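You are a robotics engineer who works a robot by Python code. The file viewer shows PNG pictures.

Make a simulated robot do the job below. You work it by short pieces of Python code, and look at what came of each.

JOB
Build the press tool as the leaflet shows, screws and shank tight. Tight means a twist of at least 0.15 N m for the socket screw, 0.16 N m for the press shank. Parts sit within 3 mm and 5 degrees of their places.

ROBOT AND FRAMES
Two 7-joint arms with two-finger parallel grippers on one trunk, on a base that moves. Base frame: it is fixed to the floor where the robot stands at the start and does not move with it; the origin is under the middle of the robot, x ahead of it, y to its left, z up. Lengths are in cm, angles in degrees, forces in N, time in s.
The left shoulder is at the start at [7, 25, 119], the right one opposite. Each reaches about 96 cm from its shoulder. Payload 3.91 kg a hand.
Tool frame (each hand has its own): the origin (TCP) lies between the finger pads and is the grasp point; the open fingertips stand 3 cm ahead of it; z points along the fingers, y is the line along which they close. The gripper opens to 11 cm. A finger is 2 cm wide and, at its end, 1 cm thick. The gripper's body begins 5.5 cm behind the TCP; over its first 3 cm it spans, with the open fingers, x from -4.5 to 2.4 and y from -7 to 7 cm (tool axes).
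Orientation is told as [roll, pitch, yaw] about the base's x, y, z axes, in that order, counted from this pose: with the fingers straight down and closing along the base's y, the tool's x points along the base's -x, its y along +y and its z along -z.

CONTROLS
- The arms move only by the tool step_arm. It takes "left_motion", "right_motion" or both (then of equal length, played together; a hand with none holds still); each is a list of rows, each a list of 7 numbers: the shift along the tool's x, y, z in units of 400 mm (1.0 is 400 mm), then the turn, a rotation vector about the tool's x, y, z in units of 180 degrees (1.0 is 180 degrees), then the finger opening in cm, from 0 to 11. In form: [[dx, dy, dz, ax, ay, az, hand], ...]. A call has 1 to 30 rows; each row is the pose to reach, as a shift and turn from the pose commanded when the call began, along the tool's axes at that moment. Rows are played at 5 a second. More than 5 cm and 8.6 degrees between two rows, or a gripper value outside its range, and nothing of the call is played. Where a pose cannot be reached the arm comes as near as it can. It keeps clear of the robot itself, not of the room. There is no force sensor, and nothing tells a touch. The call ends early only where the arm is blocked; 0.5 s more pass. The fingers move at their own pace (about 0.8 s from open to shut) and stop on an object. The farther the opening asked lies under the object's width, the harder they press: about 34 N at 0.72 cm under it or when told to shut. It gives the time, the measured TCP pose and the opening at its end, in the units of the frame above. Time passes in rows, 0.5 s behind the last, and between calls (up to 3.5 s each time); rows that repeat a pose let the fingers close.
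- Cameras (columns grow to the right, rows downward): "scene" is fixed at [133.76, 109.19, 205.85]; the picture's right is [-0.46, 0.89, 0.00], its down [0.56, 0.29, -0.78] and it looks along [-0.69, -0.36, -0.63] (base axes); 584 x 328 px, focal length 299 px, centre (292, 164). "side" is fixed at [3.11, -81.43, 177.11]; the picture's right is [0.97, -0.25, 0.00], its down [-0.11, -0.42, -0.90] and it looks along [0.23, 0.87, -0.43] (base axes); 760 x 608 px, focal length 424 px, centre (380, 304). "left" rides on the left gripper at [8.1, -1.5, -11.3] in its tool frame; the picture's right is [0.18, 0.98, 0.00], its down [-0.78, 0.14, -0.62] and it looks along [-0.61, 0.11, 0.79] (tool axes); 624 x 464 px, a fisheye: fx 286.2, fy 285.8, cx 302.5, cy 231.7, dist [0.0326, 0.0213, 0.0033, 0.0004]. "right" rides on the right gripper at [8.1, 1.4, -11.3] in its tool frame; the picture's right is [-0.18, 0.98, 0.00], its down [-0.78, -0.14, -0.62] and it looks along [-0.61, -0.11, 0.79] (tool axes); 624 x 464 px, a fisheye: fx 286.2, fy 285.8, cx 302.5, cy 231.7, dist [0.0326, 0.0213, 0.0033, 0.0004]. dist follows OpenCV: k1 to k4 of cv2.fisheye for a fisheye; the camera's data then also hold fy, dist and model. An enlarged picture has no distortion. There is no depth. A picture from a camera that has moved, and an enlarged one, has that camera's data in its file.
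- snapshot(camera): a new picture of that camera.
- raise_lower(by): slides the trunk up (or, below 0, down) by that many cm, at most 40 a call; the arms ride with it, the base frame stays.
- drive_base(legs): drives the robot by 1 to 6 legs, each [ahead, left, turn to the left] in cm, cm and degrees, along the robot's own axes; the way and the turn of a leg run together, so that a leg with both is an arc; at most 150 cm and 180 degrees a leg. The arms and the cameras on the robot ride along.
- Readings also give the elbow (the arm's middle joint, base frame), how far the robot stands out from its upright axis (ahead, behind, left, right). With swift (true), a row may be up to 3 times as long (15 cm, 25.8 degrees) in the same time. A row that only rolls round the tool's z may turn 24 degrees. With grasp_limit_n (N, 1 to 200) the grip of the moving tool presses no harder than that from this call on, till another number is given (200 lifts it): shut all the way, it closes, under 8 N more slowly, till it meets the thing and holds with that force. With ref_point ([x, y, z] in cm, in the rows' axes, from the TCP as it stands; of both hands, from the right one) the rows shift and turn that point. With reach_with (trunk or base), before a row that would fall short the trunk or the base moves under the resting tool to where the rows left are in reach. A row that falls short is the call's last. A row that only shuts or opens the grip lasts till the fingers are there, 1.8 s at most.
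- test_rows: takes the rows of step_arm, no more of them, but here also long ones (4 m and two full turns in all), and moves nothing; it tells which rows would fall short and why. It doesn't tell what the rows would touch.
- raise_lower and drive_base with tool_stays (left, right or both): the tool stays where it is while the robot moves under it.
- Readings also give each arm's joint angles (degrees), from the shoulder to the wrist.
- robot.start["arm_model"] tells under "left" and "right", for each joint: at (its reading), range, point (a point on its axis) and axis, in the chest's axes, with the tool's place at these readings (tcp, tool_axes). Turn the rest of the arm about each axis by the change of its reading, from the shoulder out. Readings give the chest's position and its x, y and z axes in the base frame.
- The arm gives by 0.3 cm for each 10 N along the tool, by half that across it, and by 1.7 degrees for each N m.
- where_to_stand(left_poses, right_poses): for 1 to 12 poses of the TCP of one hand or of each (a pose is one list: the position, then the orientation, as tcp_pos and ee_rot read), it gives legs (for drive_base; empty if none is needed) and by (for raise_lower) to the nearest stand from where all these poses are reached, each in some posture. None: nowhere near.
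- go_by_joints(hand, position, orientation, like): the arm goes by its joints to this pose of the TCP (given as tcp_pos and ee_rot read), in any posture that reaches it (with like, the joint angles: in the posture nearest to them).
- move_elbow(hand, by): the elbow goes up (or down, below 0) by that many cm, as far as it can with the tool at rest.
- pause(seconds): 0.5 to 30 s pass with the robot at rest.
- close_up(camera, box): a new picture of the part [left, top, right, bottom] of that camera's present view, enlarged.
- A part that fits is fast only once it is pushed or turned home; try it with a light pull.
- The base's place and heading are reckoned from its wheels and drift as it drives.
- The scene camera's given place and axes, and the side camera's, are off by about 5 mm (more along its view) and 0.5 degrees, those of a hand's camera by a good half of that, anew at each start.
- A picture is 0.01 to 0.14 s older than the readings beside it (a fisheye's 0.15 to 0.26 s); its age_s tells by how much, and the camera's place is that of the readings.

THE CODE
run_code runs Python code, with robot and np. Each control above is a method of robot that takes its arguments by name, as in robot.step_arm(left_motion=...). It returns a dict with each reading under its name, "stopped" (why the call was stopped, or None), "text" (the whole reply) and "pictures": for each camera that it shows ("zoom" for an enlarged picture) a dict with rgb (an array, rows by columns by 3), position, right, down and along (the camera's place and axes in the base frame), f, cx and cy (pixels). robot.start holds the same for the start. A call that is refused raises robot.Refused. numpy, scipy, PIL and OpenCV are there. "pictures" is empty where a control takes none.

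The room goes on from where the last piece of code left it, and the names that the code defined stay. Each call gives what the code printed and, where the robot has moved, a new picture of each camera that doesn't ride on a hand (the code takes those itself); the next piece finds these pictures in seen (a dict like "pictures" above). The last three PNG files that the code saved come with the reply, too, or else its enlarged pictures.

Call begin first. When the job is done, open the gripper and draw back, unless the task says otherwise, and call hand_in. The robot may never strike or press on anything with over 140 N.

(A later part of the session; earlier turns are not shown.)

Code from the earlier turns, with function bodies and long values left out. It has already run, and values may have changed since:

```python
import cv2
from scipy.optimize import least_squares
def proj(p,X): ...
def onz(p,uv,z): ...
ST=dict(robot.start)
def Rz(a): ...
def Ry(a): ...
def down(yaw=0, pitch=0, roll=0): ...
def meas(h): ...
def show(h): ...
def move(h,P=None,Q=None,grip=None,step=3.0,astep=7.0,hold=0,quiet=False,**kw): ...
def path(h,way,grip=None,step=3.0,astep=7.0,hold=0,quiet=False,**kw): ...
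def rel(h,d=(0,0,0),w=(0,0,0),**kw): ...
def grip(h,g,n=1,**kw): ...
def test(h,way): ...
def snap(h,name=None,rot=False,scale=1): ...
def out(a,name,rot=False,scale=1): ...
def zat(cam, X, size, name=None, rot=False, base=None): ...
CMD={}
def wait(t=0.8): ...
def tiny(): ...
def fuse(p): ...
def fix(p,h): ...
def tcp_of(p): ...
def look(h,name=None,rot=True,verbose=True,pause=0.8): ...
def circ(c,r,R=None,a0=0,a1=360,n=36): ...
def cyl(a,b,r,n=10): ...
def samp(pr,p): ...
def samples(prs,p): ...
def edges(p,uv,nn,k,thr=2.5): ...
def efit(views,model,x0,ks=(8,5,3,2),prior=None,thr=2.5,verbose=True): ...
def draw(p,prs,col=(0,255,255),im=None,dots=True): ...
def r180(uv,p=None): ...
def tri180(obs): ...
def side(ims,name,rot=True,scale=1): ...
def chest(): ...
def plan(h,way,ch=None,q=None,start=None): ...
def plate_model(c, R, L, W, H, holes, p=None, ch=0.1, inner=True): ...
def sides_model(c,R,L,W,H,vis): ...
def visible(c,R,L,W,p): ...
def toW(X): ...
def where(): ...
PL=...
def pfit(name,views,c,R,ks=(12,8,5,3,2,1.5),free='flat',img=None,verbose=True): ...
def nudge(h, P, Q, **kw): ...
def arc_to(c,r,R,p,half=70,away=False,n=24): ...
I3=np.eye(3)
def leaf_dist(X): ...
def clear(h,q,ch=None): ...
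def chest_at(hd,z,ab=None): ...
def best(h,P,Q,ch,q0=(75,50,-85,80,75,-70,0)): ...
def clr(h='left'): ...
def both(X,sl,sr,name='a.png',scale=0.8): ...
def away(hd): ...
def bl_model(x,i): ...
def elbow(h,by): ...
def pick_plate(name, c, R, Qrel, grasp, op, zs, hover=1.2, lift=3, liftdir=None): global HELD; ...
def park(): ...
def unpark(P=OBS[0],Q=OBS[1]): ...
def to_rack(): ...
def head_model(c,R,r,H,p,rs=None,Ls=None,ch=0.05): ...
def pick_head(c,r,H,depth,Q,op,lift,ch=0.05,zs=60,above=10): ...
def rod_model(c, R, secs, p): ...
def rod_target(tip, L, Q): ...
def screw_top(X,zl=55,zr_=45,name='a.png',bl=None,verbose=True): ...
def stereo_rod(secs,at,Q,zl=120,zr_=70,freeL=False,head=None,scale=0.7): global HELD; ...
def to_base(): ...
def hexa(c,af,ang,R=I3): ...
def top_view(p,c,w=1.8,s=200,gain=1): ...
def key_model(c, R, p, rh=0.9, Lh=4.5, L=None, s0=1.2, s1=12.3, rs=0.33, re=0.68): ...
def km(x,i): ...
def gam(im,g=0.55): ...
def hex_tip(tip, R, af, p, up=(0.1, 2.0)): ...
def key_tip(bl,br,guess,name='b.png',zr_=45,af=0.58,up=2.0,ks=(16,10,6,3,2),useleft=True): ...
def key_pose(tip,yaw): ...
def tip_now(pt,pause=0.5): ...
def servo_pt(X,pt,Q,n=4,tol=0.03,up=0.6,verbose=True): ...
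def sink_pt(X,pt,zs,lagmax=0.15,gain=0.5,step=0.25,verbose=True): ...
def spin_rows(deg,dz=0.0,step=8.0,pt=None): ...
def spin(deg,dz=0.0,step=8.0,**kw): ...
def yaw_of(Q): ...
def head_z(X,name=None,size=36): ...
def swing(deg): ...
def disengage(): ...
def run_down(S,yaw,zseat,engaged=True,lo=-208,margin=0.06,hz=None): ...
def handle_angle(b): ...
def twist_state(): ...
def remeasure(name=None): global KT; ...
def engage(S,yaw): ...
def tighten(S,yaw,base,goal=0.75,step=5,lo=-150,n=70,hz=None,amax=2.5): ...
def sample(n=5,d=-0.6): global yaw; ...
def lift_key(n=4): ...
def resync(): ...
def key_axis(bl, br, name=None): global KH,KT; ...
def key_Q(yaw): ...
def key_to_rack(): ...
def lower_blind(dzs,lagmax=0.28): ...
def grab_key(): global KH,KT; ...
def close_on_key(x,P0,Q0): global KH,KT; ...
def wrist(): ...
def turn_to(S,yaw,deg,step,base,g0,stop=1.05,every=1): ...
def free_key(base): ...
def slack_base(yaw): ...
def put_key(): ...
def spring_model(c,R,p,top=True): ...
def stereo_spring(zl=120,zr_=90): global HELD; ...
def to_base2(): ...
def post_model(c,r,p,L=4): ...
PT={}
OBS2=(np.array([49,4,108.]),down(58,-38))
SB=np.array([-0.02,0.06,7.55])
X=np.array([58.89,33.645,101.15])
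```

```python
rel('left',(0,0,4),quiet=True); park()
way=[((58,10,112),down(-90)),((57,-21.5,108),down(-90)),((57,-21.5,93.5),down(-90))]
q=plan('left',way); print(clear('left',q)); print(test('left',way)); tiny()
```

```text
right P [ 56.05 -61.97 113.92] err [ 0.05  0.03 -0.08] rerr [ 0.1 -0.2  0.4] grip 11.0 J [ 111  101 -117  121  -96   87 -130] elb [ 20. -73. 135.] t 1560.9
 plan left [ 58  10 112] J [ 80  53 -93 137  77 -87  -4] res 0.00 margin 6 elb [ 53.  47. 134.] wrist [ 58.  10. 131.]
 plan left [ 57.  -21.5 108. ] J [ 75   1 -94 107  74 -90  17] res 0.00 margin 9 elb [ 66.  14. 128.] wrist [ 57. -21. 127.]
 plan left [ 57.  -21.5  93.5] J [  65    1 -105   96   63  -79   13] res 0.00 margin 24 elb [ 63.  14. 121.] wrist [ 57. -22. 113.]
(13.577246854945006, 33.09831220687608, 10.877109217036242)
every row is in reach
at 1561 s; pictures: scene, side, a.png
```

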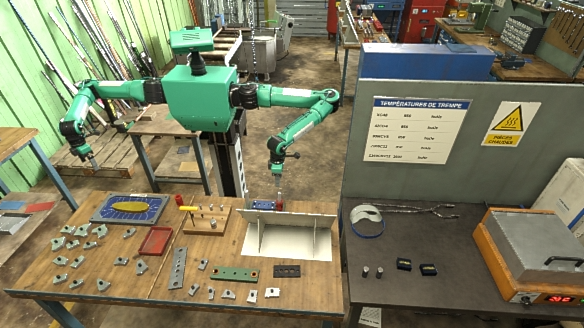

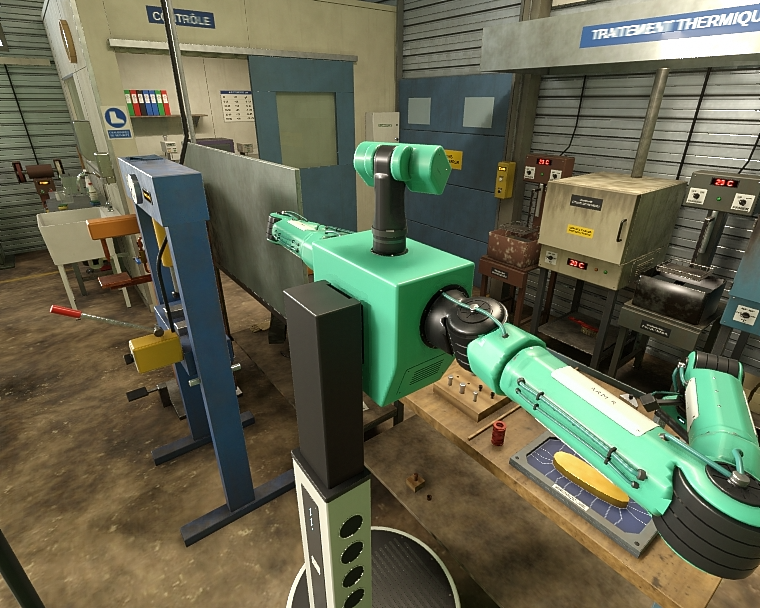

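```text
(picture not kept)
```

```python
path('left',[((58,10,110),down(-90)),((57,-18,105),down(-90))],grip=5.8); wait()
b1=snap('left'); z1=zat('left',np.array([57,-21.5,90]),120,base=b1)
move('left',(57,-21.5,100),step=1.5); wait(); clr()
b2=snap('left','b.png',rot=True); z2=zat('left',np.array([57,-21.5,90]),130,base=b2)
side([z1,z2],'a.png')
```

```text
left P [ 57.46 -17.97 104.66] err [ 0.46  0.03 -0.34] rerr [-0.   0.3  0. ] grip 5.81 J [ 74   6 -98 110  72 -87  17] elb [ 66.  18. 126.] t 1565.7
left P [ 57.21 -21.68  99.84] err [ 0.21 -0.18 -0.16] rerr [0.3 0.  0.1] grip 5.81 J [  70    1 -102  102   68  -83   16] elb [ 65.  14. 124.] t 1568.1
 clearance arm/hand/key [14.2 35.1 15.3]
at 1569 s; pictures: scene, side, b.png, a.png
```

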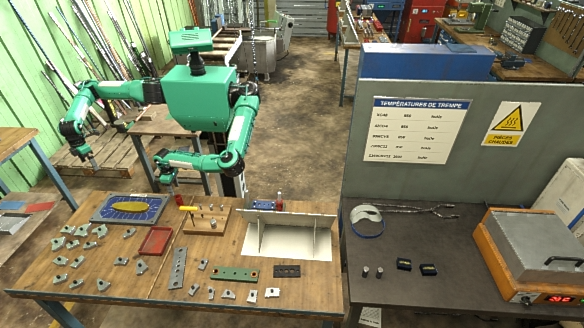

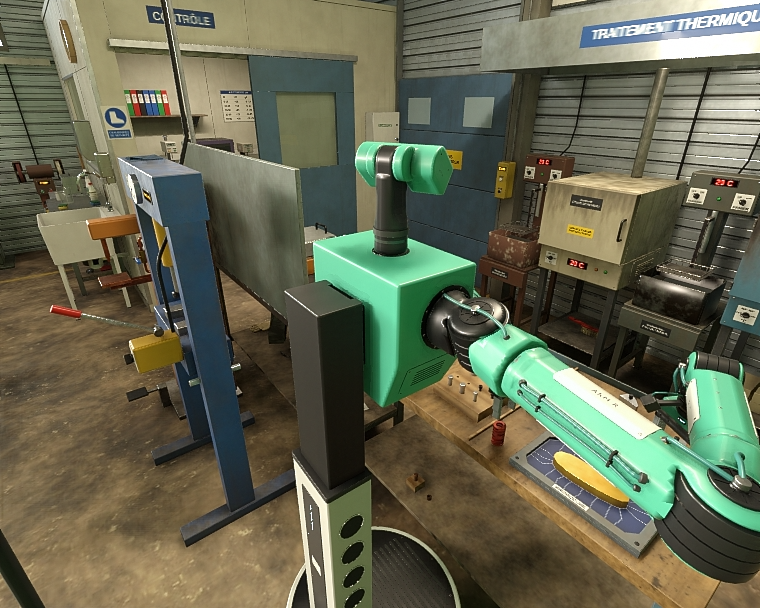

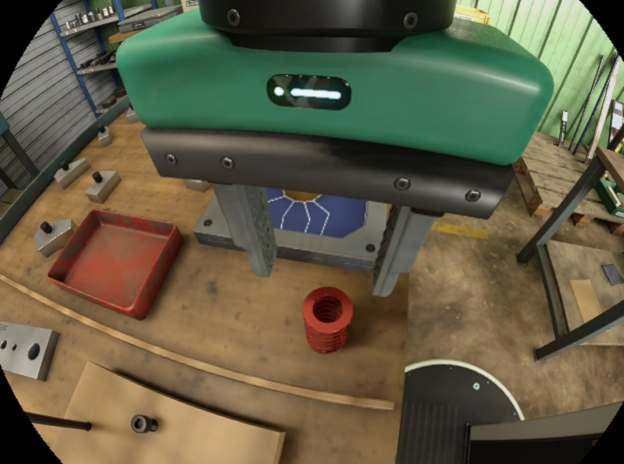

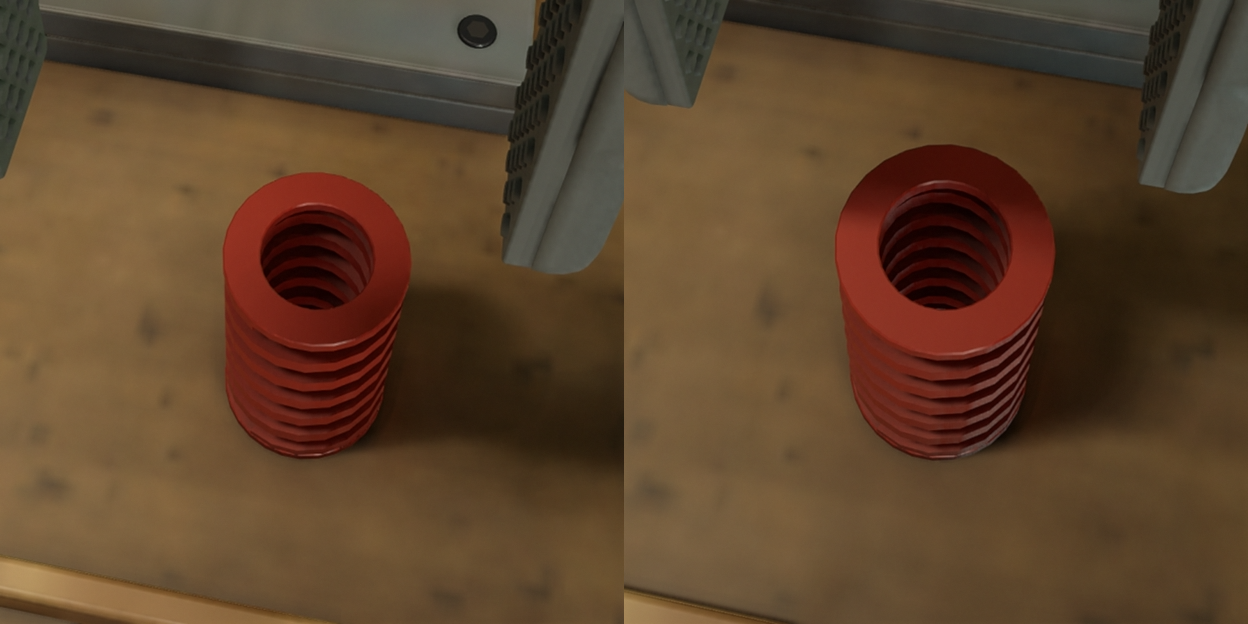

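```python
c=onz(z2,r180((945-624,245)),92.31); print(c)
topm=lambda x,i:[circ(x[:3],1.807),circ(x[:3],1.087)]
x=efit([z1,z2],topm,c,ks=(14,8,4,2)); SP2=x[:3]
Q=down(-90); nudge('left',SP2+[0,0,3.8],Q,step=1.0,quiet=True); wait()
b=snap('left'); z=zat('left',SP2-[0,0,2],110,base=b); P0,Q0=tcp_of(b)
x=efit([z],topm,SP2,ks=(14,8,4,2),prior=[1,1,.3]); Pg=x[:3]+[0,0,1.3]; print('to go',Pg-P0); im=draw(z,topm(x,0))
assert np.linalg.norm((Pg-P0)[:2])<0.5 and abs(x[2]-92.31)<0.3
move('left',CMD['left'][0]+Pg-P0,step=0.5,quiet=True); wait(0.5); grip('left',0); rel('left',(0,0,3),step=0.8,quiet=True); wait()
z3=zat('left',SP2+[0,0,1],120); side([im,z3],'a.png',scale=0.7); HELD=(np.array([0,0.04,1.3]),Q.T@I3)
```

```text
[ 56.804 -21.323  92.31 ]
 efit [ 56.855 -21.264  92.232] inl 83 / 144 med 0.51
 efit [ 56.814 -21.351  92.388] inl 63 / 72 med 0.27
to go [-0.07  -0.033 -2.443]
left P [ 56.69 -21.17  93.78] err [ 0.12 -0.03  0.08] rerr [0.1 0.  0.2] grip 3.47 J [  65    1 -106   98   63  -79   15] elb [ 64.  14. 121.] t 1573.7
at 1576 s; pictures: scene, side, a.png
```

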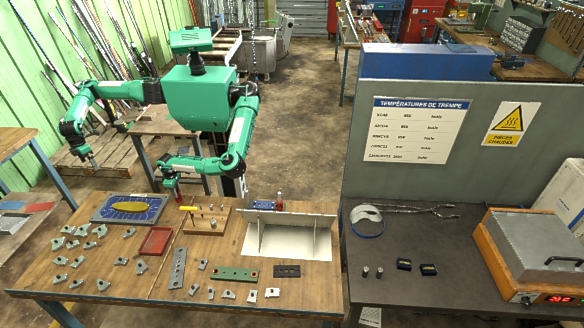

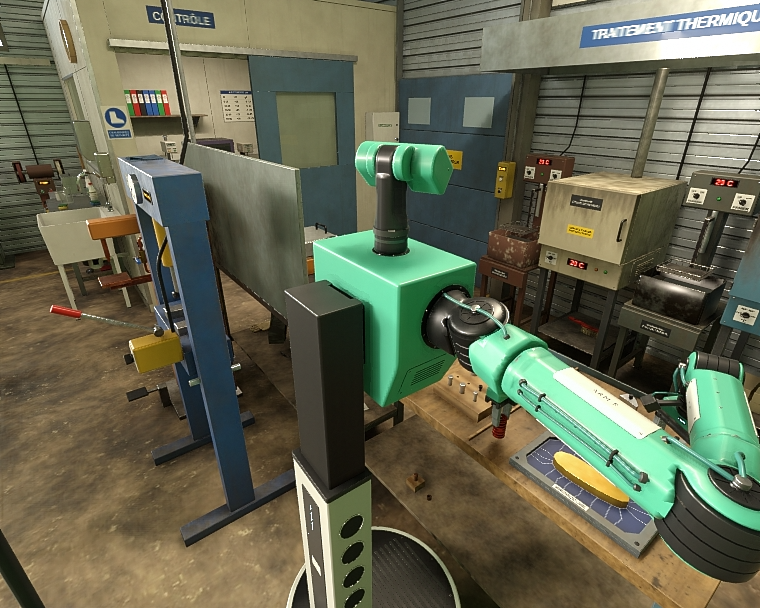

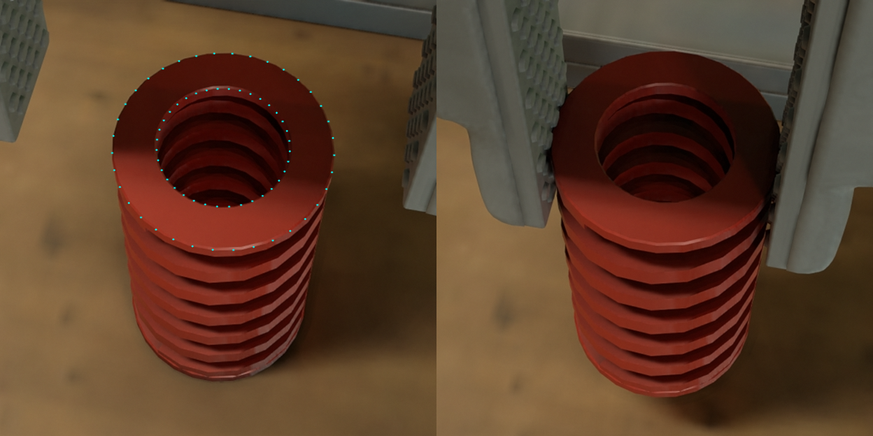

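```python
P=CMD['left'][0]; move('left',(P[0],P[1],108),step=2,quiet=True); path('left',[((57,-5,111.5),down(-90)),((59,20,111.5),down(-90))],step=2.5,quiet=True)
path('right',[((66,-28,117),down(10,0)),((54,-6,115),down(45,-25)),OBS2],step=3.5,quiet=True); elbow('right',131-toW(ST['right_elbow'])[2])
move('left',(62.5,16.8,106),down(-90),step=1.5,quiet=True) if False else None
move('left',(59,22.5,110.5),step=1.5,quiet=True); move('left',(59,24,103),step=1.5,quiet=True)
stereo_spring(zr_=80)
```

```text
right P [ 49.03   4.05 108.09] err [0.03 0.05 0.09] rerr [0.3 0.  0. ] grip 11.0 J [  83    0 -115  132 -152   71  -92] elb [ 66. -33. 132.] t 1587.8
 efit [-0.123  0.013  0.11   0.698  0.119] inl 109 / 148 med 0.45
 held [-0.123  0.053  1.41 ] lean [0.7  0.12] bottom in tool [-0.046  0.04   7.709]
at 1592 s; pictures: scene, side, b.png
```

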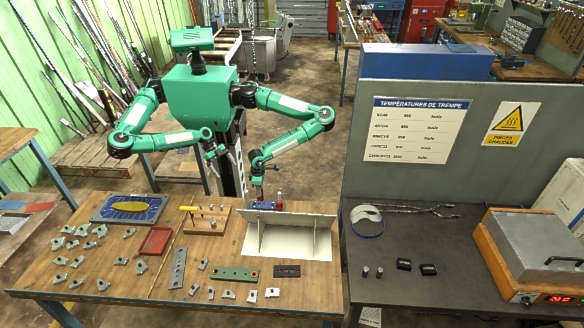

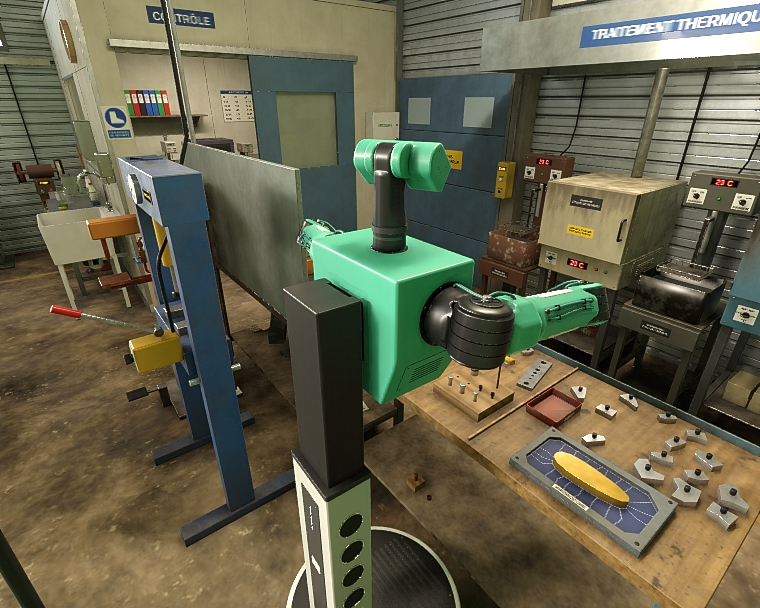

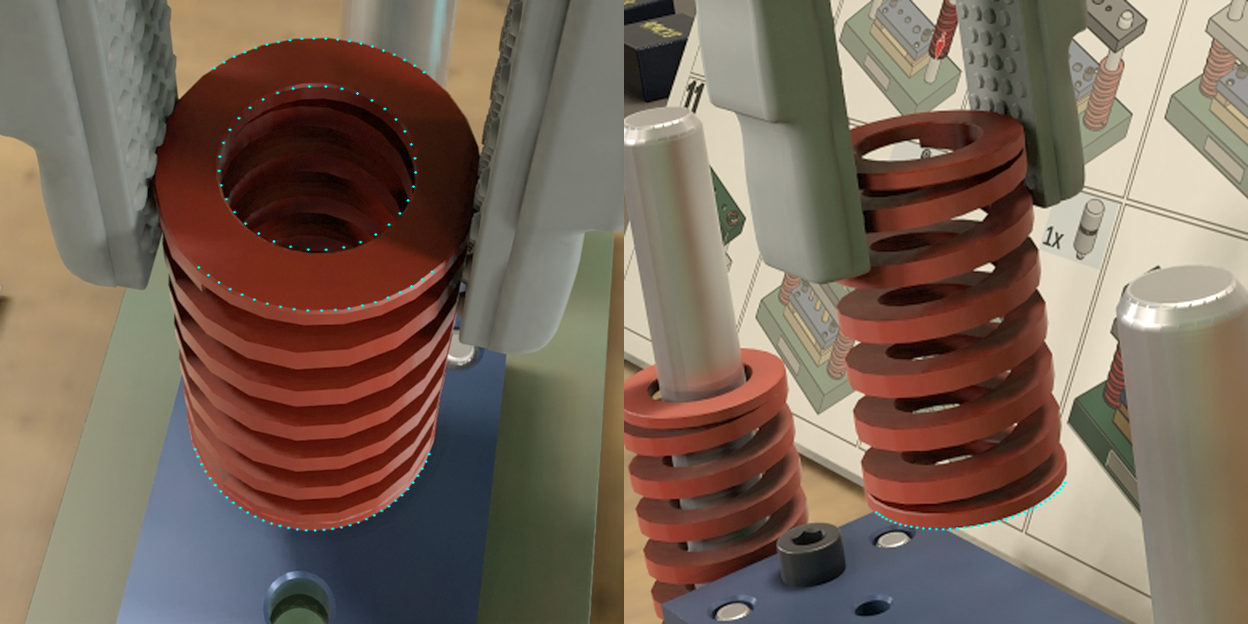

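```python
SB=HELD[0]-HELD[1][:,2]*6.3
move('left',(59,24,110.5),step=1.5,quiet=True); move('left',(59.3,14.5,110.5),step=1.5,quiet=True)
bl=look('left',verbose=False); br=look('right',pause=0,verbose=False)
c=np.array([58.8,16.84,100.72]); vs=[zat('left',c-[0,0,1.5],70,base=bl),zat('right',c-[0,0,1.5],60,base=br)]
def post_model(c,r,p,L=4): return [cyl(c-[0,0,.4],c-[0,0,L],r,24),arc_to(c,r-0.2,I3,p,half=75,away=True)]
x=efit(vs,lambda x,i:post_model(x[:3],x[3],vs[i]),[*c,1.0],ks=(10,6,3,2),prior=[1,1,.2,.05]); PT['R']=x[:3]
side([draw(p,post_model(x[:3],x[3],p)) for p in vs],'b.png',scale=0.7)
X=np.r_[x[:2],101.1]; Qs=down(-90)@Ry(-0.4)
move('left',X+[0,0,1.5]-Qs@SB,Qs,step=1.0,quiet=True); servo_pt(X,SB,Qs); z,zr=both(X,110,70)
```

```text
efit [ 58.822  16.882 100.735   0.998] inl 101 / 144 med 0.45
  tip err [ 0.154  0.082 -1.593] [-0.3  -0.08 -0.1 ]
  tip err [-0.113 -0.052  0.063] [-0.3  -0.07 -0.12]
  tip err [-0.021  0.011 -0.041] [-0.31 -0.07 -0.12]
at 1601 s; pictures: scene, side, b.png, a.png
```

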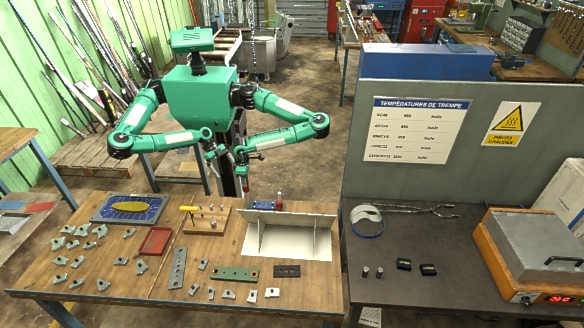

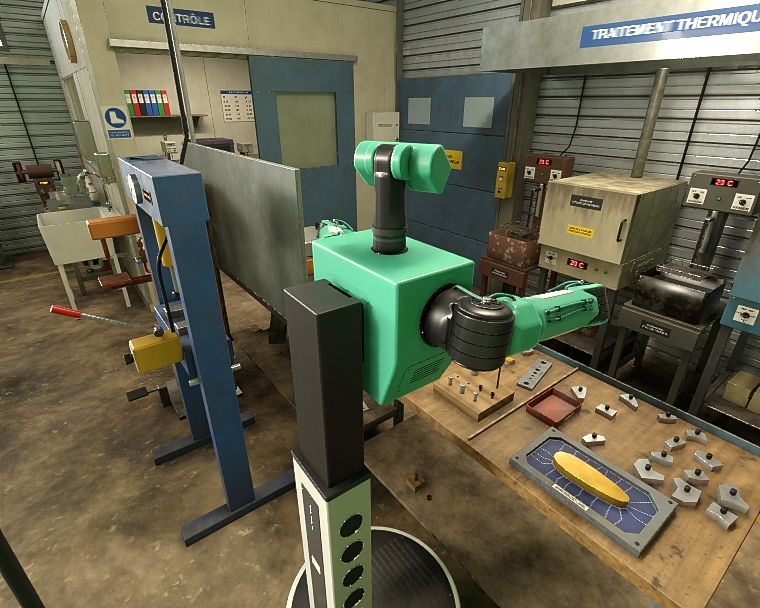

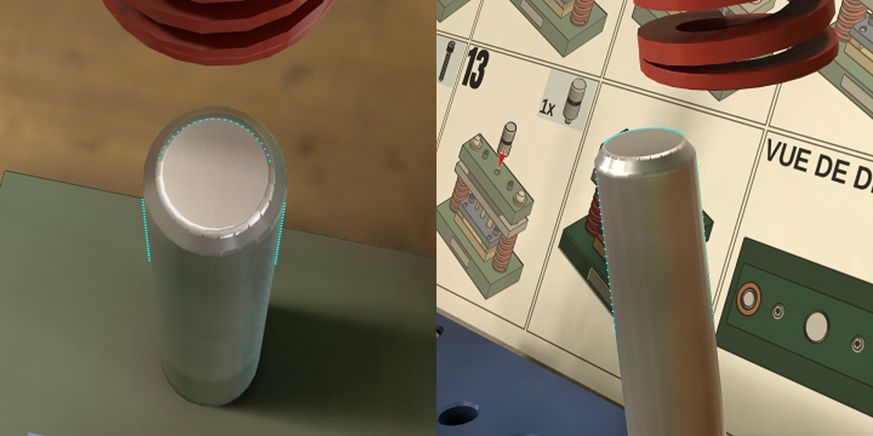

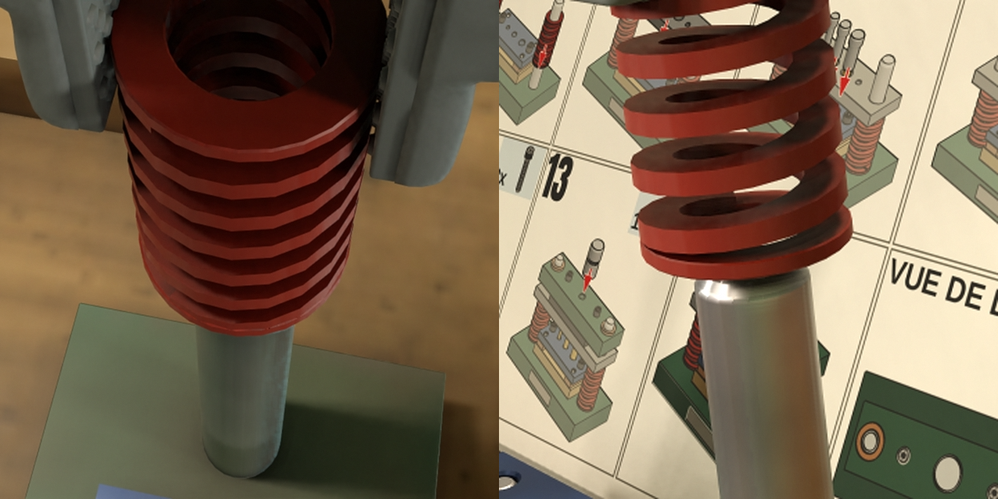

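```python
X[:2]=(58.82,16.865)
t0,lag,b=sink_pt(X,SB,[100.7,100.35,99.8,98.8,97.3,95.5,93.5,91.5,90.2,89.2],lagmax=0.2,step=0.5)
if t0[2]<89.4:
    t0,lag,b=sink_pt(X,SB,[88.7,88.42,88.25],lagmax=0.1,step=0.25)
    if t0[2]<88.55: grip('left',5.2,quiet=True); wait(0.5); rel('left',(0,0,11),step=1.2,quiet=True)
z,zr=both(np.r_[X[:2],93],150,110); show('left')
```

```text
z 100.70 at 100.71 lag 0.01 xy [-0.007  0.011] grip 3.47
  z 100.35 at 100.35 lag 0.00 xy [0.023 0.008] grip 3.47
  z 99.80 at 99.74 lag -0.06 xy [-0.021  0.008] grip 3.47
  z 98.80 at 98.76 lag -0.04 xy [-0.019  0.047] grip 3.47
  z 97.30 at 97.25 lag -0.05 xy [ 0.087 -0.032] grip 3.47
  z 95.50 at 95.41 lag -0.09 xy [ 0.046 -0.03 ] grip 3.47
  z 93.50 at 93.42 lag -0.08 xy [-0.1    0.015] grip 3.47
  z 91.50 at 91.33 lag -0.17 xy [0.044 0.033] grip 3.47
  z 90.20 at 90.12 lag -0.08 xy [-0.052 -0.002] grip 3.47
  z 89.20 at 89.14 lag -0.06 xy [0.008 0.028] grip 3.47
  z 88.70 at 88.63 lag -0.07 xy [-0.101 -0.002] grip 3.47
  z 88.42 at 88.46 lag 0.04 xy [0.006 0.044] grip 3.47
  z 88.25 at 88.46 lag 0.21 xy [0.007 0.038] grip 3.47
left P [ 58.85  16.97 107.07] err [-0.01  0.02  0.15] rerr [0.1 0.1 0.1] grip 5.19 J [ 74  64 -96 136  70 -80 -15] elb [ 47.  51. 133.] t 1624.2
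at 1624 s; pictures: scene, side, a.png
```

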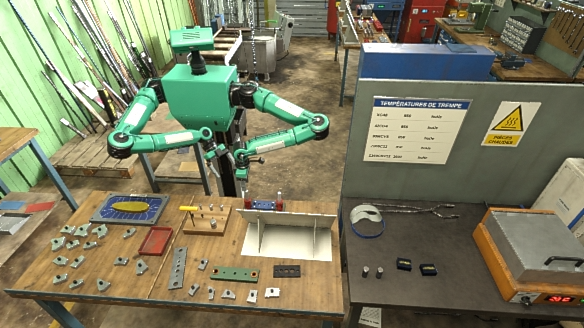

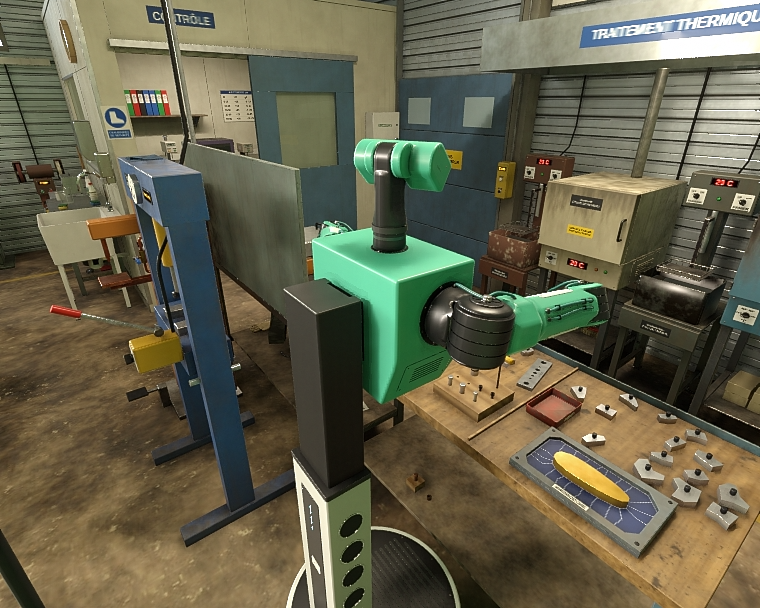

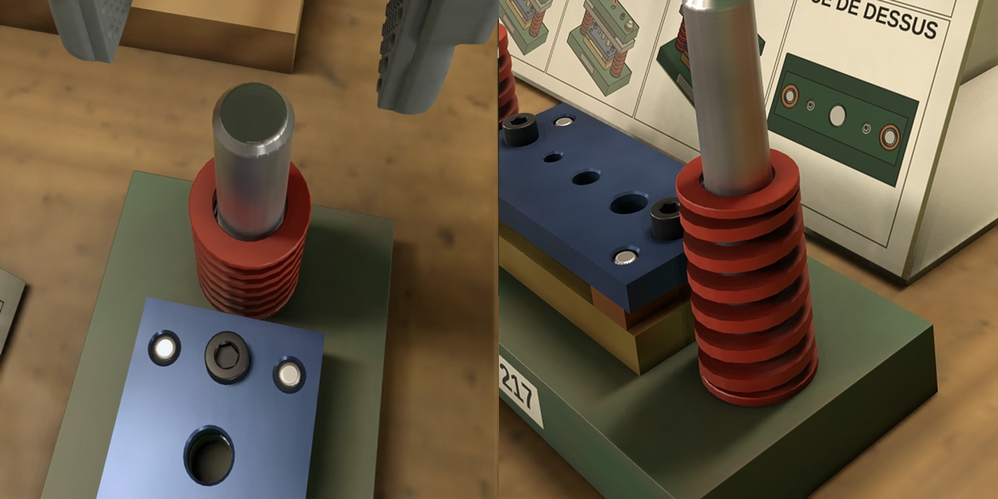

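```python
rel('left',(0,0,4),quiet=True); park(); print(where(),chest()[0])
for hd in (-20,-30,-40,-50):
    ch=chest_at(hd,chest()[0][2])
    for P in ((94.3,-8,89.3),(94.3,-8,104)):
        print(hd,P,best('left',P,down(0),ch,q0=(75,30,-100,80,70,-70,80)))
tiny()
```

```text
right P [ 56.16 -61.7  114.  ] err [ 0.16  0.3  -0.  ] rerr [ 0.1 -0.   0. ] grip 11.0 J [ 106  100 -113  122  -96   85 -129] elb [ 20. -73. 137.] t 1630.8
(array([20.272, -8.403]), np.float64(-1.4834341060385228)) [ 20.529  -8.284 138.68 ]
-20 (94.3, -8, 89.3) ((array([ 5.1, 24.2, 14. ]), array([ 67,  28, -98,  57,  82, -64,  53]), array([ 73.,  17., 125.])), (array([13.4, 24.2, 16.5]), array([  85,   19, -141,   57,  121,  -45,   48]), array([ 75.,  11., 134.])))
-20 (94.3, -8, 104) ((array([11.9, 21.8, 23.6]), array([ 79,  35, -96,  73,  85, -76,  58]), array([ 74.,  21., 132.])), (array([20.4, 21.8, 25. ]), array([ 101,   25, -138,   73,  117,  -53,   54]), array([ 75.,  15., 144.])))
-30 (94.3, -8, 89.3) ((array([ 5.3, 24.2, 15.4]), array([ 67,  44, -99,  69,  82, -61,  59]), array([ 76.,  19., 127.])), (array([13.7, 24.2, 17.1]), array([  87,   35, -140,   69,  112,  -42,   56]), array([ 79.,  12., 136.])))
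-30 (94.3, -8, 104) ((array([12.5, 21.8, 24.3]), array([ 79,  51, -96,  83,  85, -74,  63]), array([ 76.,  23., 133.])), (array([20.8, 21.8, 25. ]), array([ 105,   41, -142,   83,  111,  -51,   59]), array([ 78.,  16., 145.])))
-40 (94.3, -8, 89.3) ((array([ 6.9, 24.2, 16.4]), array([  65,   58, -100,   78,   83,  -57,   63]), array([ 79.,  18., 129.])), (array([14.7, 24.2, 17.4]), array([  89,   49, -143,   78,  106,  -38,   61]), array([ 81.,  11., 137.])))
-40 (94.3, -8, 104) ((array([13.5, 21.8, 24.7]), array([ 78,  67, -97,  91,  85, -72,  65]), array([ 78.,  23., 135.])), (array([19.5, 21.8, 25. ]), array([ 107,   60, -140,   91,  100,  -55,   65]), array([ 79.,  19., 144.])))
-50 (94.3, -8, 89.3) ((array([ 9.6, 24.2, 17.1]), array([  63,   72, -103,   84,   84,  -51,   65]), array([ 81.,  17., 132.])), (array([14.6, 24.2, 17.4]), array([  90,   66, -142,   84,   97,  -38,   65]), array([ 83.,  12., 137.])))
-50 (94.3, -8, 104) ((array([14.9, 21.8, 25. ]), array([ 76,  83, -99,  98,  85, -68,  66]), array([ 78.,  22., 137.])), (array([14.9, 21.8, 25. ]), array([ 76,  83, -99,  98,  85, -68,  66]), array([ 78.,  22., 137.])))
at 1631 s; pictures: scene, side, a.png
```

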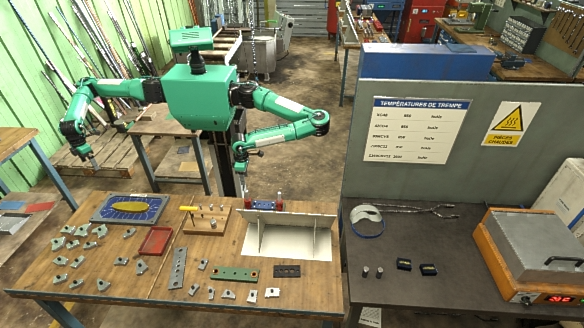

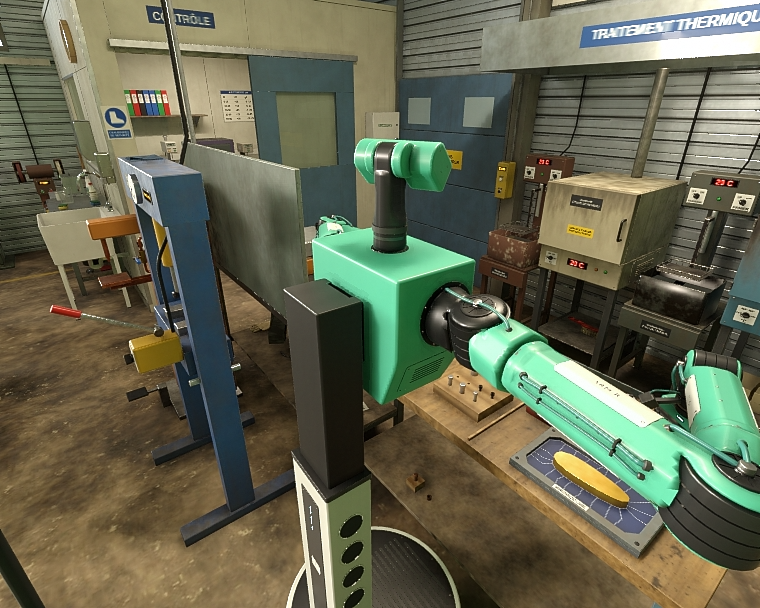

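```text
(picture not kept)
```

```python
away(-30); show('left')
way=[((80,-5,118),down(-60)),((90,-8,108),down(0))]
q=plan('left',way); print(clear('left',q))
path('left',way,grip=7.5); elbow('left',4); clr()
b=look('left','a.png'); print(tcp_of(b)[0],fuse(b)[0])
```

```text
base at [20.342 -8.291] -29.883434106038525
left P [ 69.64  -0.53 121.92] err [ 0.03 -0.01 -0.  ] rerr [-0.  0. -0.] grip 5.19 J [ 88  74 -84 136  93 -94 -26] elb [ 69.  37. 139.] t 1635.7
 plan left [ 80  -5 118] J [ 85  65 -87 116  88 -90  21] res 0.00 margin 13 elb [ 73.  31. 137.] wrist [ 80.  -5. 137.]
 plan left [ 90  -8 108] J [ 77  55 -89  94  82 -81  69] res 0.00 margin 28 elb [ 75.  25. 133.] wrist [ 90.  -8. 127.]
(13.164408132113994, 20.19912784047731, 24.767623783191024)
left P [ 90.14  -8.22 108.21] err [ 0.14 -0.22  0.21] rerr [ 0.2  0.3 -0.2] grip 7.49 J [ 76  55 -87  94  81 -82  70] elb [ 75.  26. 133.] t 1640.4
left P [ 90.16  -8.2  108.17] err [ 0.16 -0.2   0.17] rerr [ 0.2  0.3 -0.2] grip 7.49 J [  86   54 -102   94   87  -75   70] elb [ 76.  25. 137.] t 1641.5
 clearance arm/hand/key [15.9 20.3 25.4]
locate: only 0 marks
[ 90.178  -8.24  108.16 ] [ 90.178  -8.24  108.16 ]
at 1642 s; pictures: scene, side, a.png
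```

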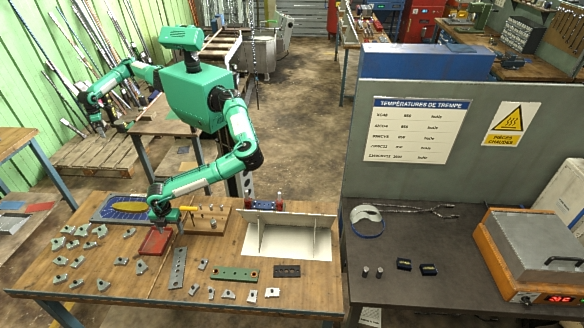

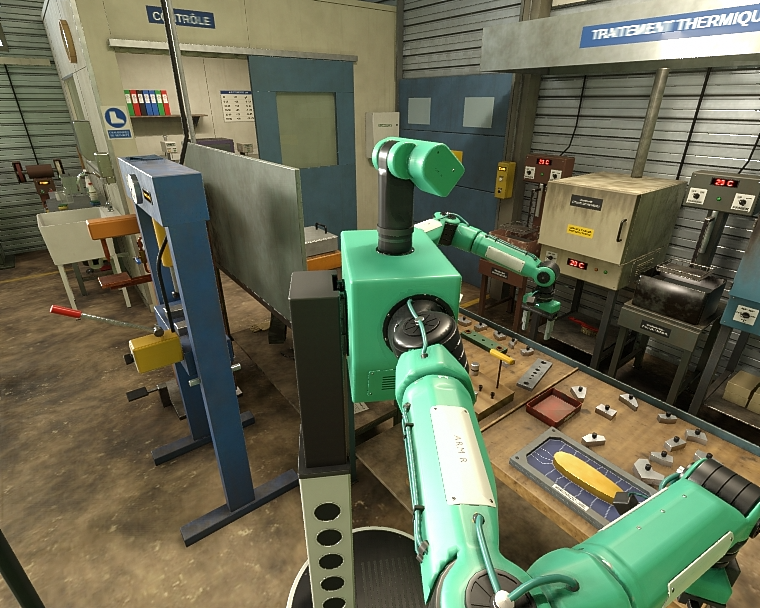

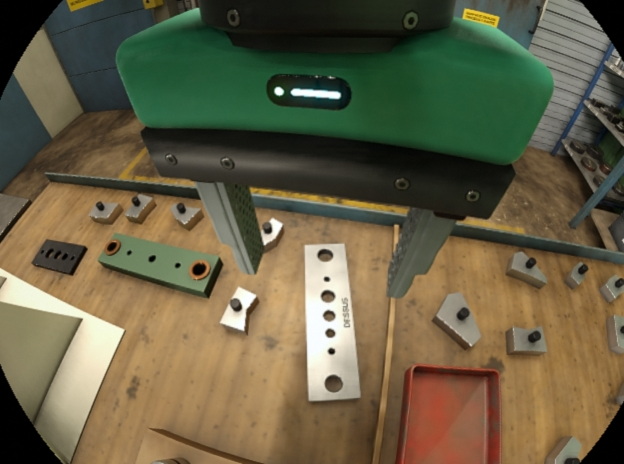

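```python
g0=np.array([94.3,-8,87.2]); b=snap('left'); Z1=zat('left',g0,190,base=b); ZG2=zat('left',np.array([96,18,88]),150,base=b)
move('left',(100,-7,101),step=2,quiet=True); clr(); wait(); b=snap('left'); Z2=zat('left',g0,290,base=b)
side([Z1,Z2],'a.png'); out(ZG2['rgb'],'b.png',rot=True)
```

```text
clearance arm/hand/key [12.7 23.7 25.4]
at 1645 s; pictures: scene, side, a.png, b.png
```

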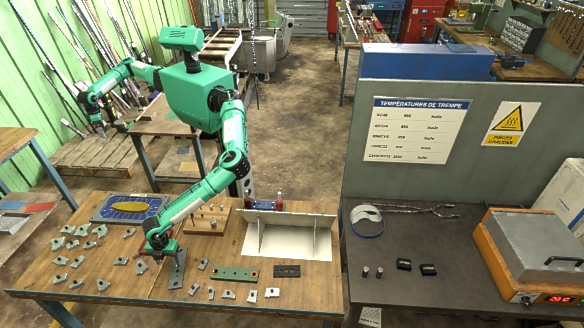

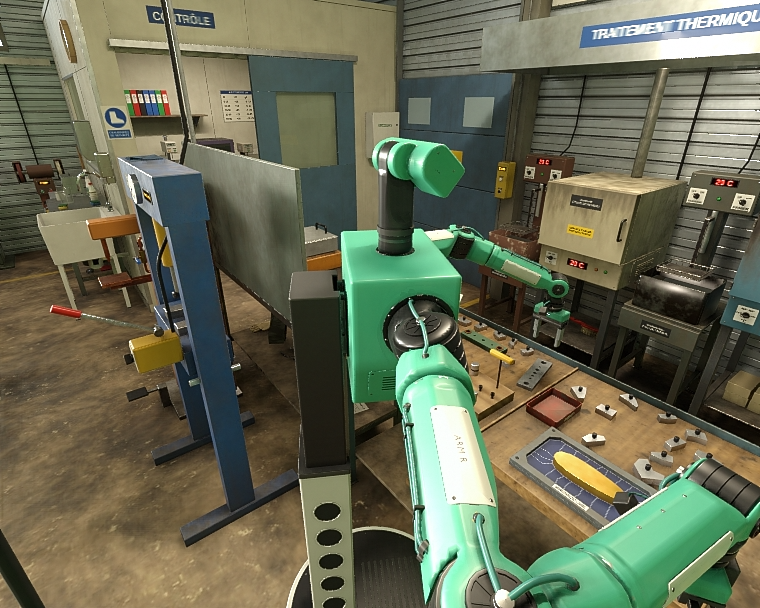

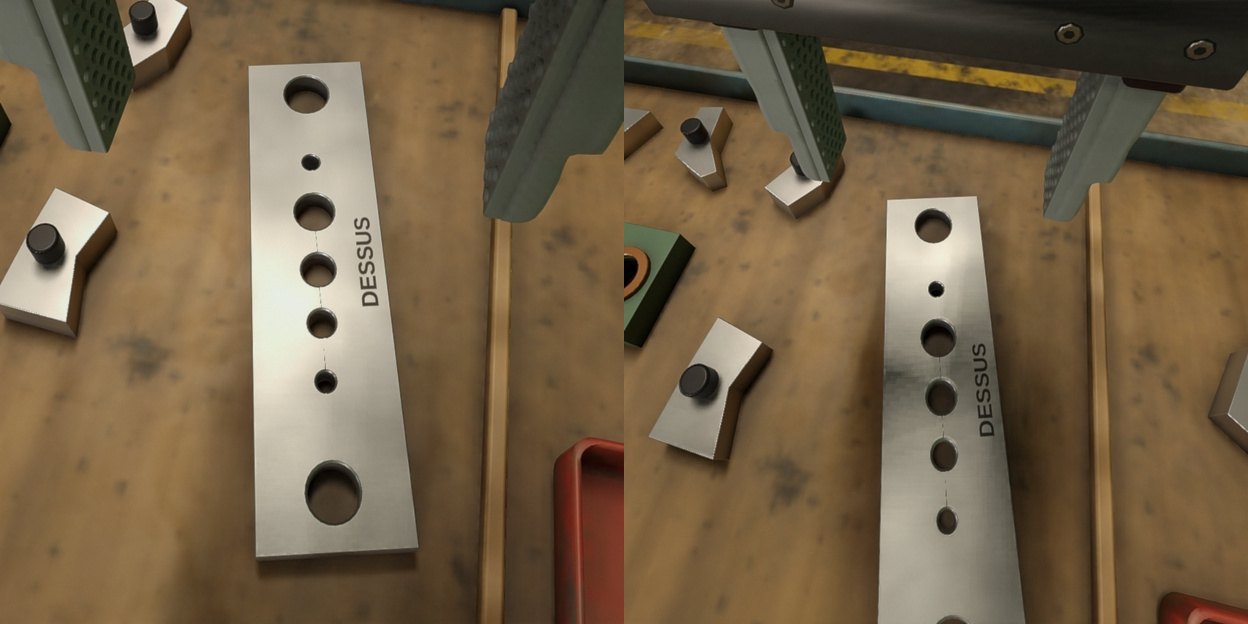

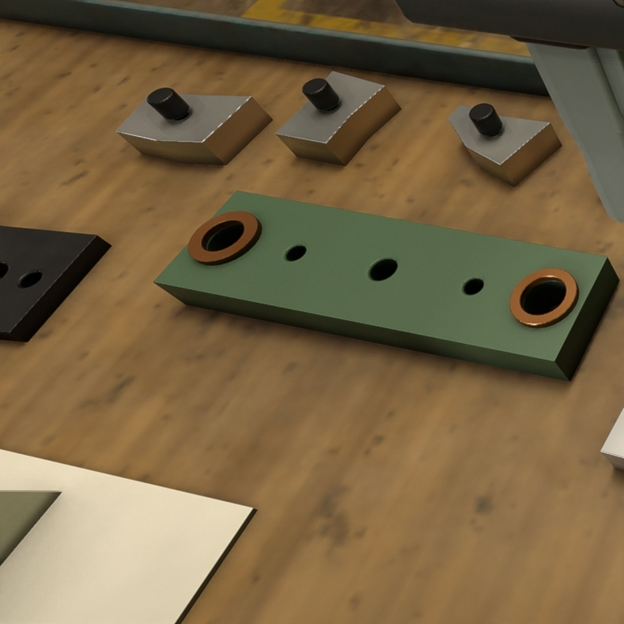

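```python
print(tri180([(Z1,(249,66)),(Z2,(887-624,199))]),tri180([(Z1,(359,62)),(Z2,(976-624,196))]))
cs=[onz(Z1,r180(uv),87.2) for uv in ((249,66),(359,62),(417,548),(256,557))]; print(np.round(cs,2))
c=np.mean(cs,0); d=(cs[2]+cs[3]-cs[0]-cs[1])/2; yaw=np.degrees(np.arctan2(d[1],d[0]))-90; print(c,np.linalg.norm(d),np.linalg.norm(cs[0]-cs[1]),yaw)
ys=[8.4,4.7,2.5,0.3,-2.3,-4.7,-8.4]
def gm(x,i):
    c=x[:3]+(np.r_[x[14:17]] if i else 0); R=Rz(x[3]); p=[Z1,Z2][i]
    return plate_model(c,R,x[4],x[5],x[6],[(0,y,r) for y,r in zip(ys,x[7:14])])+sides_model(c,R,x[4],x[5],x[6],visible(c,R,x[4],x[5],p))
x=efit([Z1,Z2],gm,[*c,yaw,np.linalg.norm(d)/2,2.5,1.2,1.0,.45,.6,.75,.9,.45,1.1,0,0,0],ks=(10,6,3,2,1.5),prior=[1,1,1,3,1,1,.3]+[.3]*7+[.05]*3)
side([draw(p,gm(x,i)) for i,p in enumerate([Z1,Z2])],'a.png')
```

```text
(array([103.889,  -3.31 ,  87.621]), [0.0405219779940329, 0.0405219779940278]) (array([105.044,  -8.62 ,  87.677]), [0.0272520468795572, 0.027252046879560756])
[[104.17  -3.27  87.2 ]
 [105.39  -8.63  87.2 ]
 [ 85.41 -13.26  87.2 ]
 [ 84.18  -7.87  87.2 ]]
[94.788 -8.256 87.2  ] 20.5112356852276 5.501843021838632 -257.00921864085814
 efit [  94.736   -8.26    87.409 -256.934   10.205    2.778   -0.006    1.012    0.431    0.608    0.755    0.901    0.405    1.085   -0.047    0.071   -0.092] inl 562 / 684 med 0.22
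at 1645 s; pictures: a.png
```

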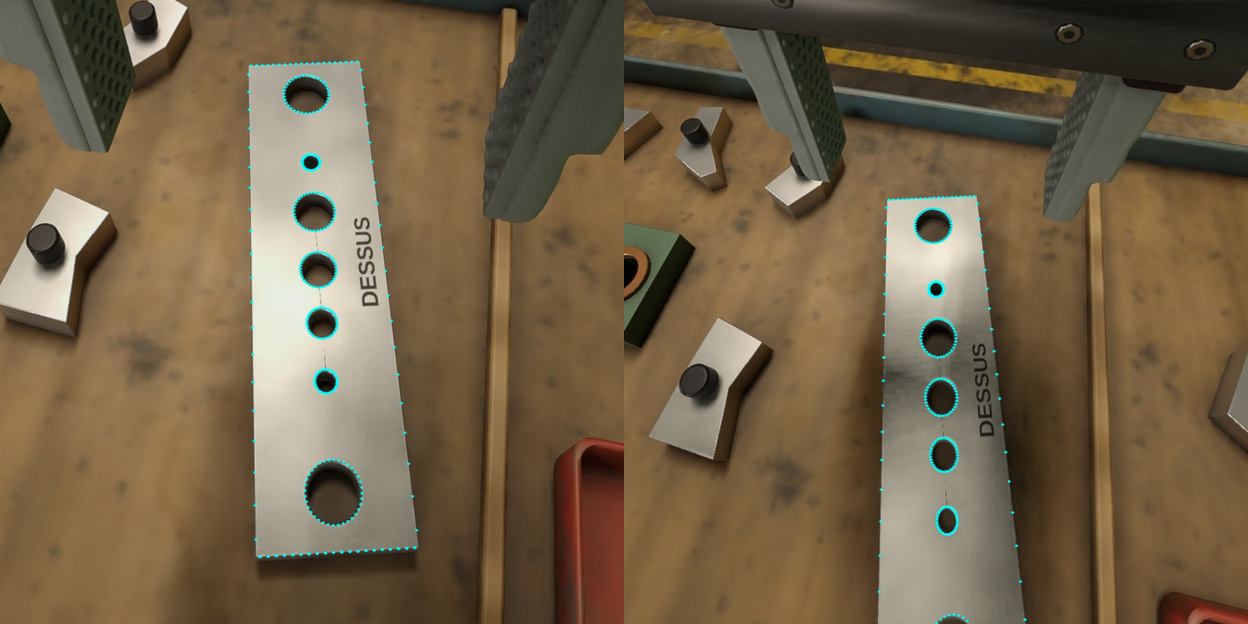

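```python
src='''
def ray_box(C,X,lo,hi):
    d=X-C; d=np.where(abs(d)<1e-9,1e-9,d); t1=(lo-C)/d; t2=(hi-C)/d
    a=np.minimum(t1,t2).max(1); b=np.maximum(t1,t2).min(1); return (a<b)&(a<0.995)&(b>0)
def hidden(p,X):
    m=np.zeros(len(X),bool)
    for P,Q,w in p.get('hands',[]):
        C=Q.T@(p['position']-P); Y=(X-P)@Q; h=w/2
        for lo,hi in (((-2.6,-7.2,-16),(2.6,7.2,-5.4)),((-1.1,h+.02,-5.5),(1.1,h+1.1,3.08)),((-1.1,-h-1.1,-5.5),(1.1,-h-.02,3.08)),((-1.1,h+.02,-5.5),(1.1,h+1.6,0.9)),((-1.1,-h-1.6,-5.5),(1.1,-h-.02,0.9))):
            m|=ray_box(C,Y,np.array(lo),np.array(hi))
    return m
def zoom(cam,box,name=None,rot=False):
    p=fix(robot.close_up(camera=cam,box=[int(round(b)) for b in box])['pictures']['zoom'],cam)
    p['hands']=[(*(tcp_of(p) if h==cam else meas(h)),ST[h+'_grip_width']) for h in ('left','right')]
    if name: out(p['rgb'],name,rot)
    return p
def efit(views,model,x0,ks=(8,5,3,2),prior=None,thr=2.5,verbose=True):
    x=np.array(x0,float);x0=x.copy(); prior=np.ones(len(x))*0.3 if prior is None else 1/np.array(prior,float)
    for k in ks:
        D=[]; n=0
        for i,p in enumerate(views):
            X,Tn=samples(model(x,i),p); uv=proj(p,X); tg=proj(p,X+Tn*0.01)-uv; tg/=np.linalg.norm(tg,axis=1)[:,None]+1e-12; nn=np.c_[-tg[:,1],tg[:,0]]
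            e,ok=edges(p,uv,nn,k,thr); vis=~hidden(p,X); n+=vis.sum(); D.append((e,nn,ok&vis))
        def res(y): return np.concatenate([(((proj(p,samples(model(y,i),p)[0])-e)*nn).sum(1))[ok] for i,(p,(e,nn,ok)) in enumerate(zip(views,D))]+[(y-x0)*prior])
        s=least_squares(res,x,loss='cauchy',f_scale=max(0.5,k/4)); x=s.x
    r=s.fun[:-len(x)]
    if verbose: print(' efit',x.round(3),'inl',(abs(r)<1).sum(),'/',n,'med',np.median(abs(r)).round(2))
    return x
def draw(p,prs,col=(0,255,255),im=None,dots=True):
    im=np.ascontiguousarray(np.asarray(p['rgb']).astype(np.uint8)).copy() if im is None else im
    for pr in prs:
        X=samp(pr,p)[0]
        for u,v in proj(p,X)[~hidden(p,X)]:
            if abs(u)<5000 and abs(v)<5000: cv2.circle(im,(int(round(u*16)),int(round(v*16))),12,col,-1,cv2.LINE_AA,4)
    return im
'''
open('lib25.py','w').write(src); exec(compile(src,'lib25.py','exec'))
PL['grey']=dict(L=10.2,W=2.8,H=1.4,holes=[(0,8.4,1.01),(0,4.7,.42),(0,2.5,.605),(0,.3,.755),(0,-2.3,.905),(0,-4.7,.42),(0,-8.4,1.11)])
cG,RG=pfit('grey',[Z1,Z2],x[:3],Rz(x[3]),ks=(5,3,2))
print('batten',RG.T@(onz(Z1,r180((495,300)),86.8)-cG),'clamp',RG.T@(onz(Z1,r180((115,232)),87.5)-cG))
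Qg=RG@down(-90); q=plan('left',[(cG+[0,0,1.9],Qg)]); print(clear('left',q))
move('left',cG+[0,0,7],Qg,step=1.5,quiet=True)
pick_plate('grey',cG,RG,down(-90),(0,0,-1.15),7.6,330,lift=3.5); show('left')
```

```text
efit [-0.01   0.013 -0.002  0.07 ] inl 454 / 684 med 0.45
  grey [94.726 -8.246 87.408] [  0.     0.   103.14]
batten [-7.282  1.742 -0.608] clamp [ 8.537 -1.718  0.092]
 plan left [94.7 -8.2 89.3] J [  70   42 -104   67   86  -58   71] res 0.00 margin 43 elb [ 76.  17. 128.] wrist [ 95.  -8. 108.]
(6.636788217158939, 24.73918371163585, 15.950714359039754)
 clearance arm/hand/key [ 7.8 23.7 17.2]
 efit [-0.043  0.041  0.102 -0.007] inl 210 / 268 med 0.31
  grey [94.683 -8.205 87.51 ] [  0.     0.   103.13]
 to go [ 0.06 -0.09 -2.39] [ 0.03  0.16 -0.01]
 clearance arm/hand/key [ 6.8 24.6 16. ]
left P [94.79 -8.31 89.3 ] err [ 0.13 -0.18  0.13] rerr [-0.1  0.1 -0.1] grip 5.58 J [  71   42 -106   68   87  -58   72] elb [ 77.  18. 128.] t 1651.5
 efit [-0.056  0.026  0.    -0.705 -0.826  0.06 ] inl 172 / 226 med 0.4
  grey [94.693 -8.303 90.895] [ -1.     0.62 103.12]
 held [0.049 0.038 1.85 ] [-0.645  0.874  0.051]
left P [94.75 -8.33 92.77] err [ 0.08 -0.19  0.1 ] rerr [-0.   0.3 -0.2] grip 5.58 J [  73   45 -105   73   86  -61   73] elb [ 77.  19. 130.] t 1654.3
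at 1654 s; pictures: scene, side, b.png, a.png
```

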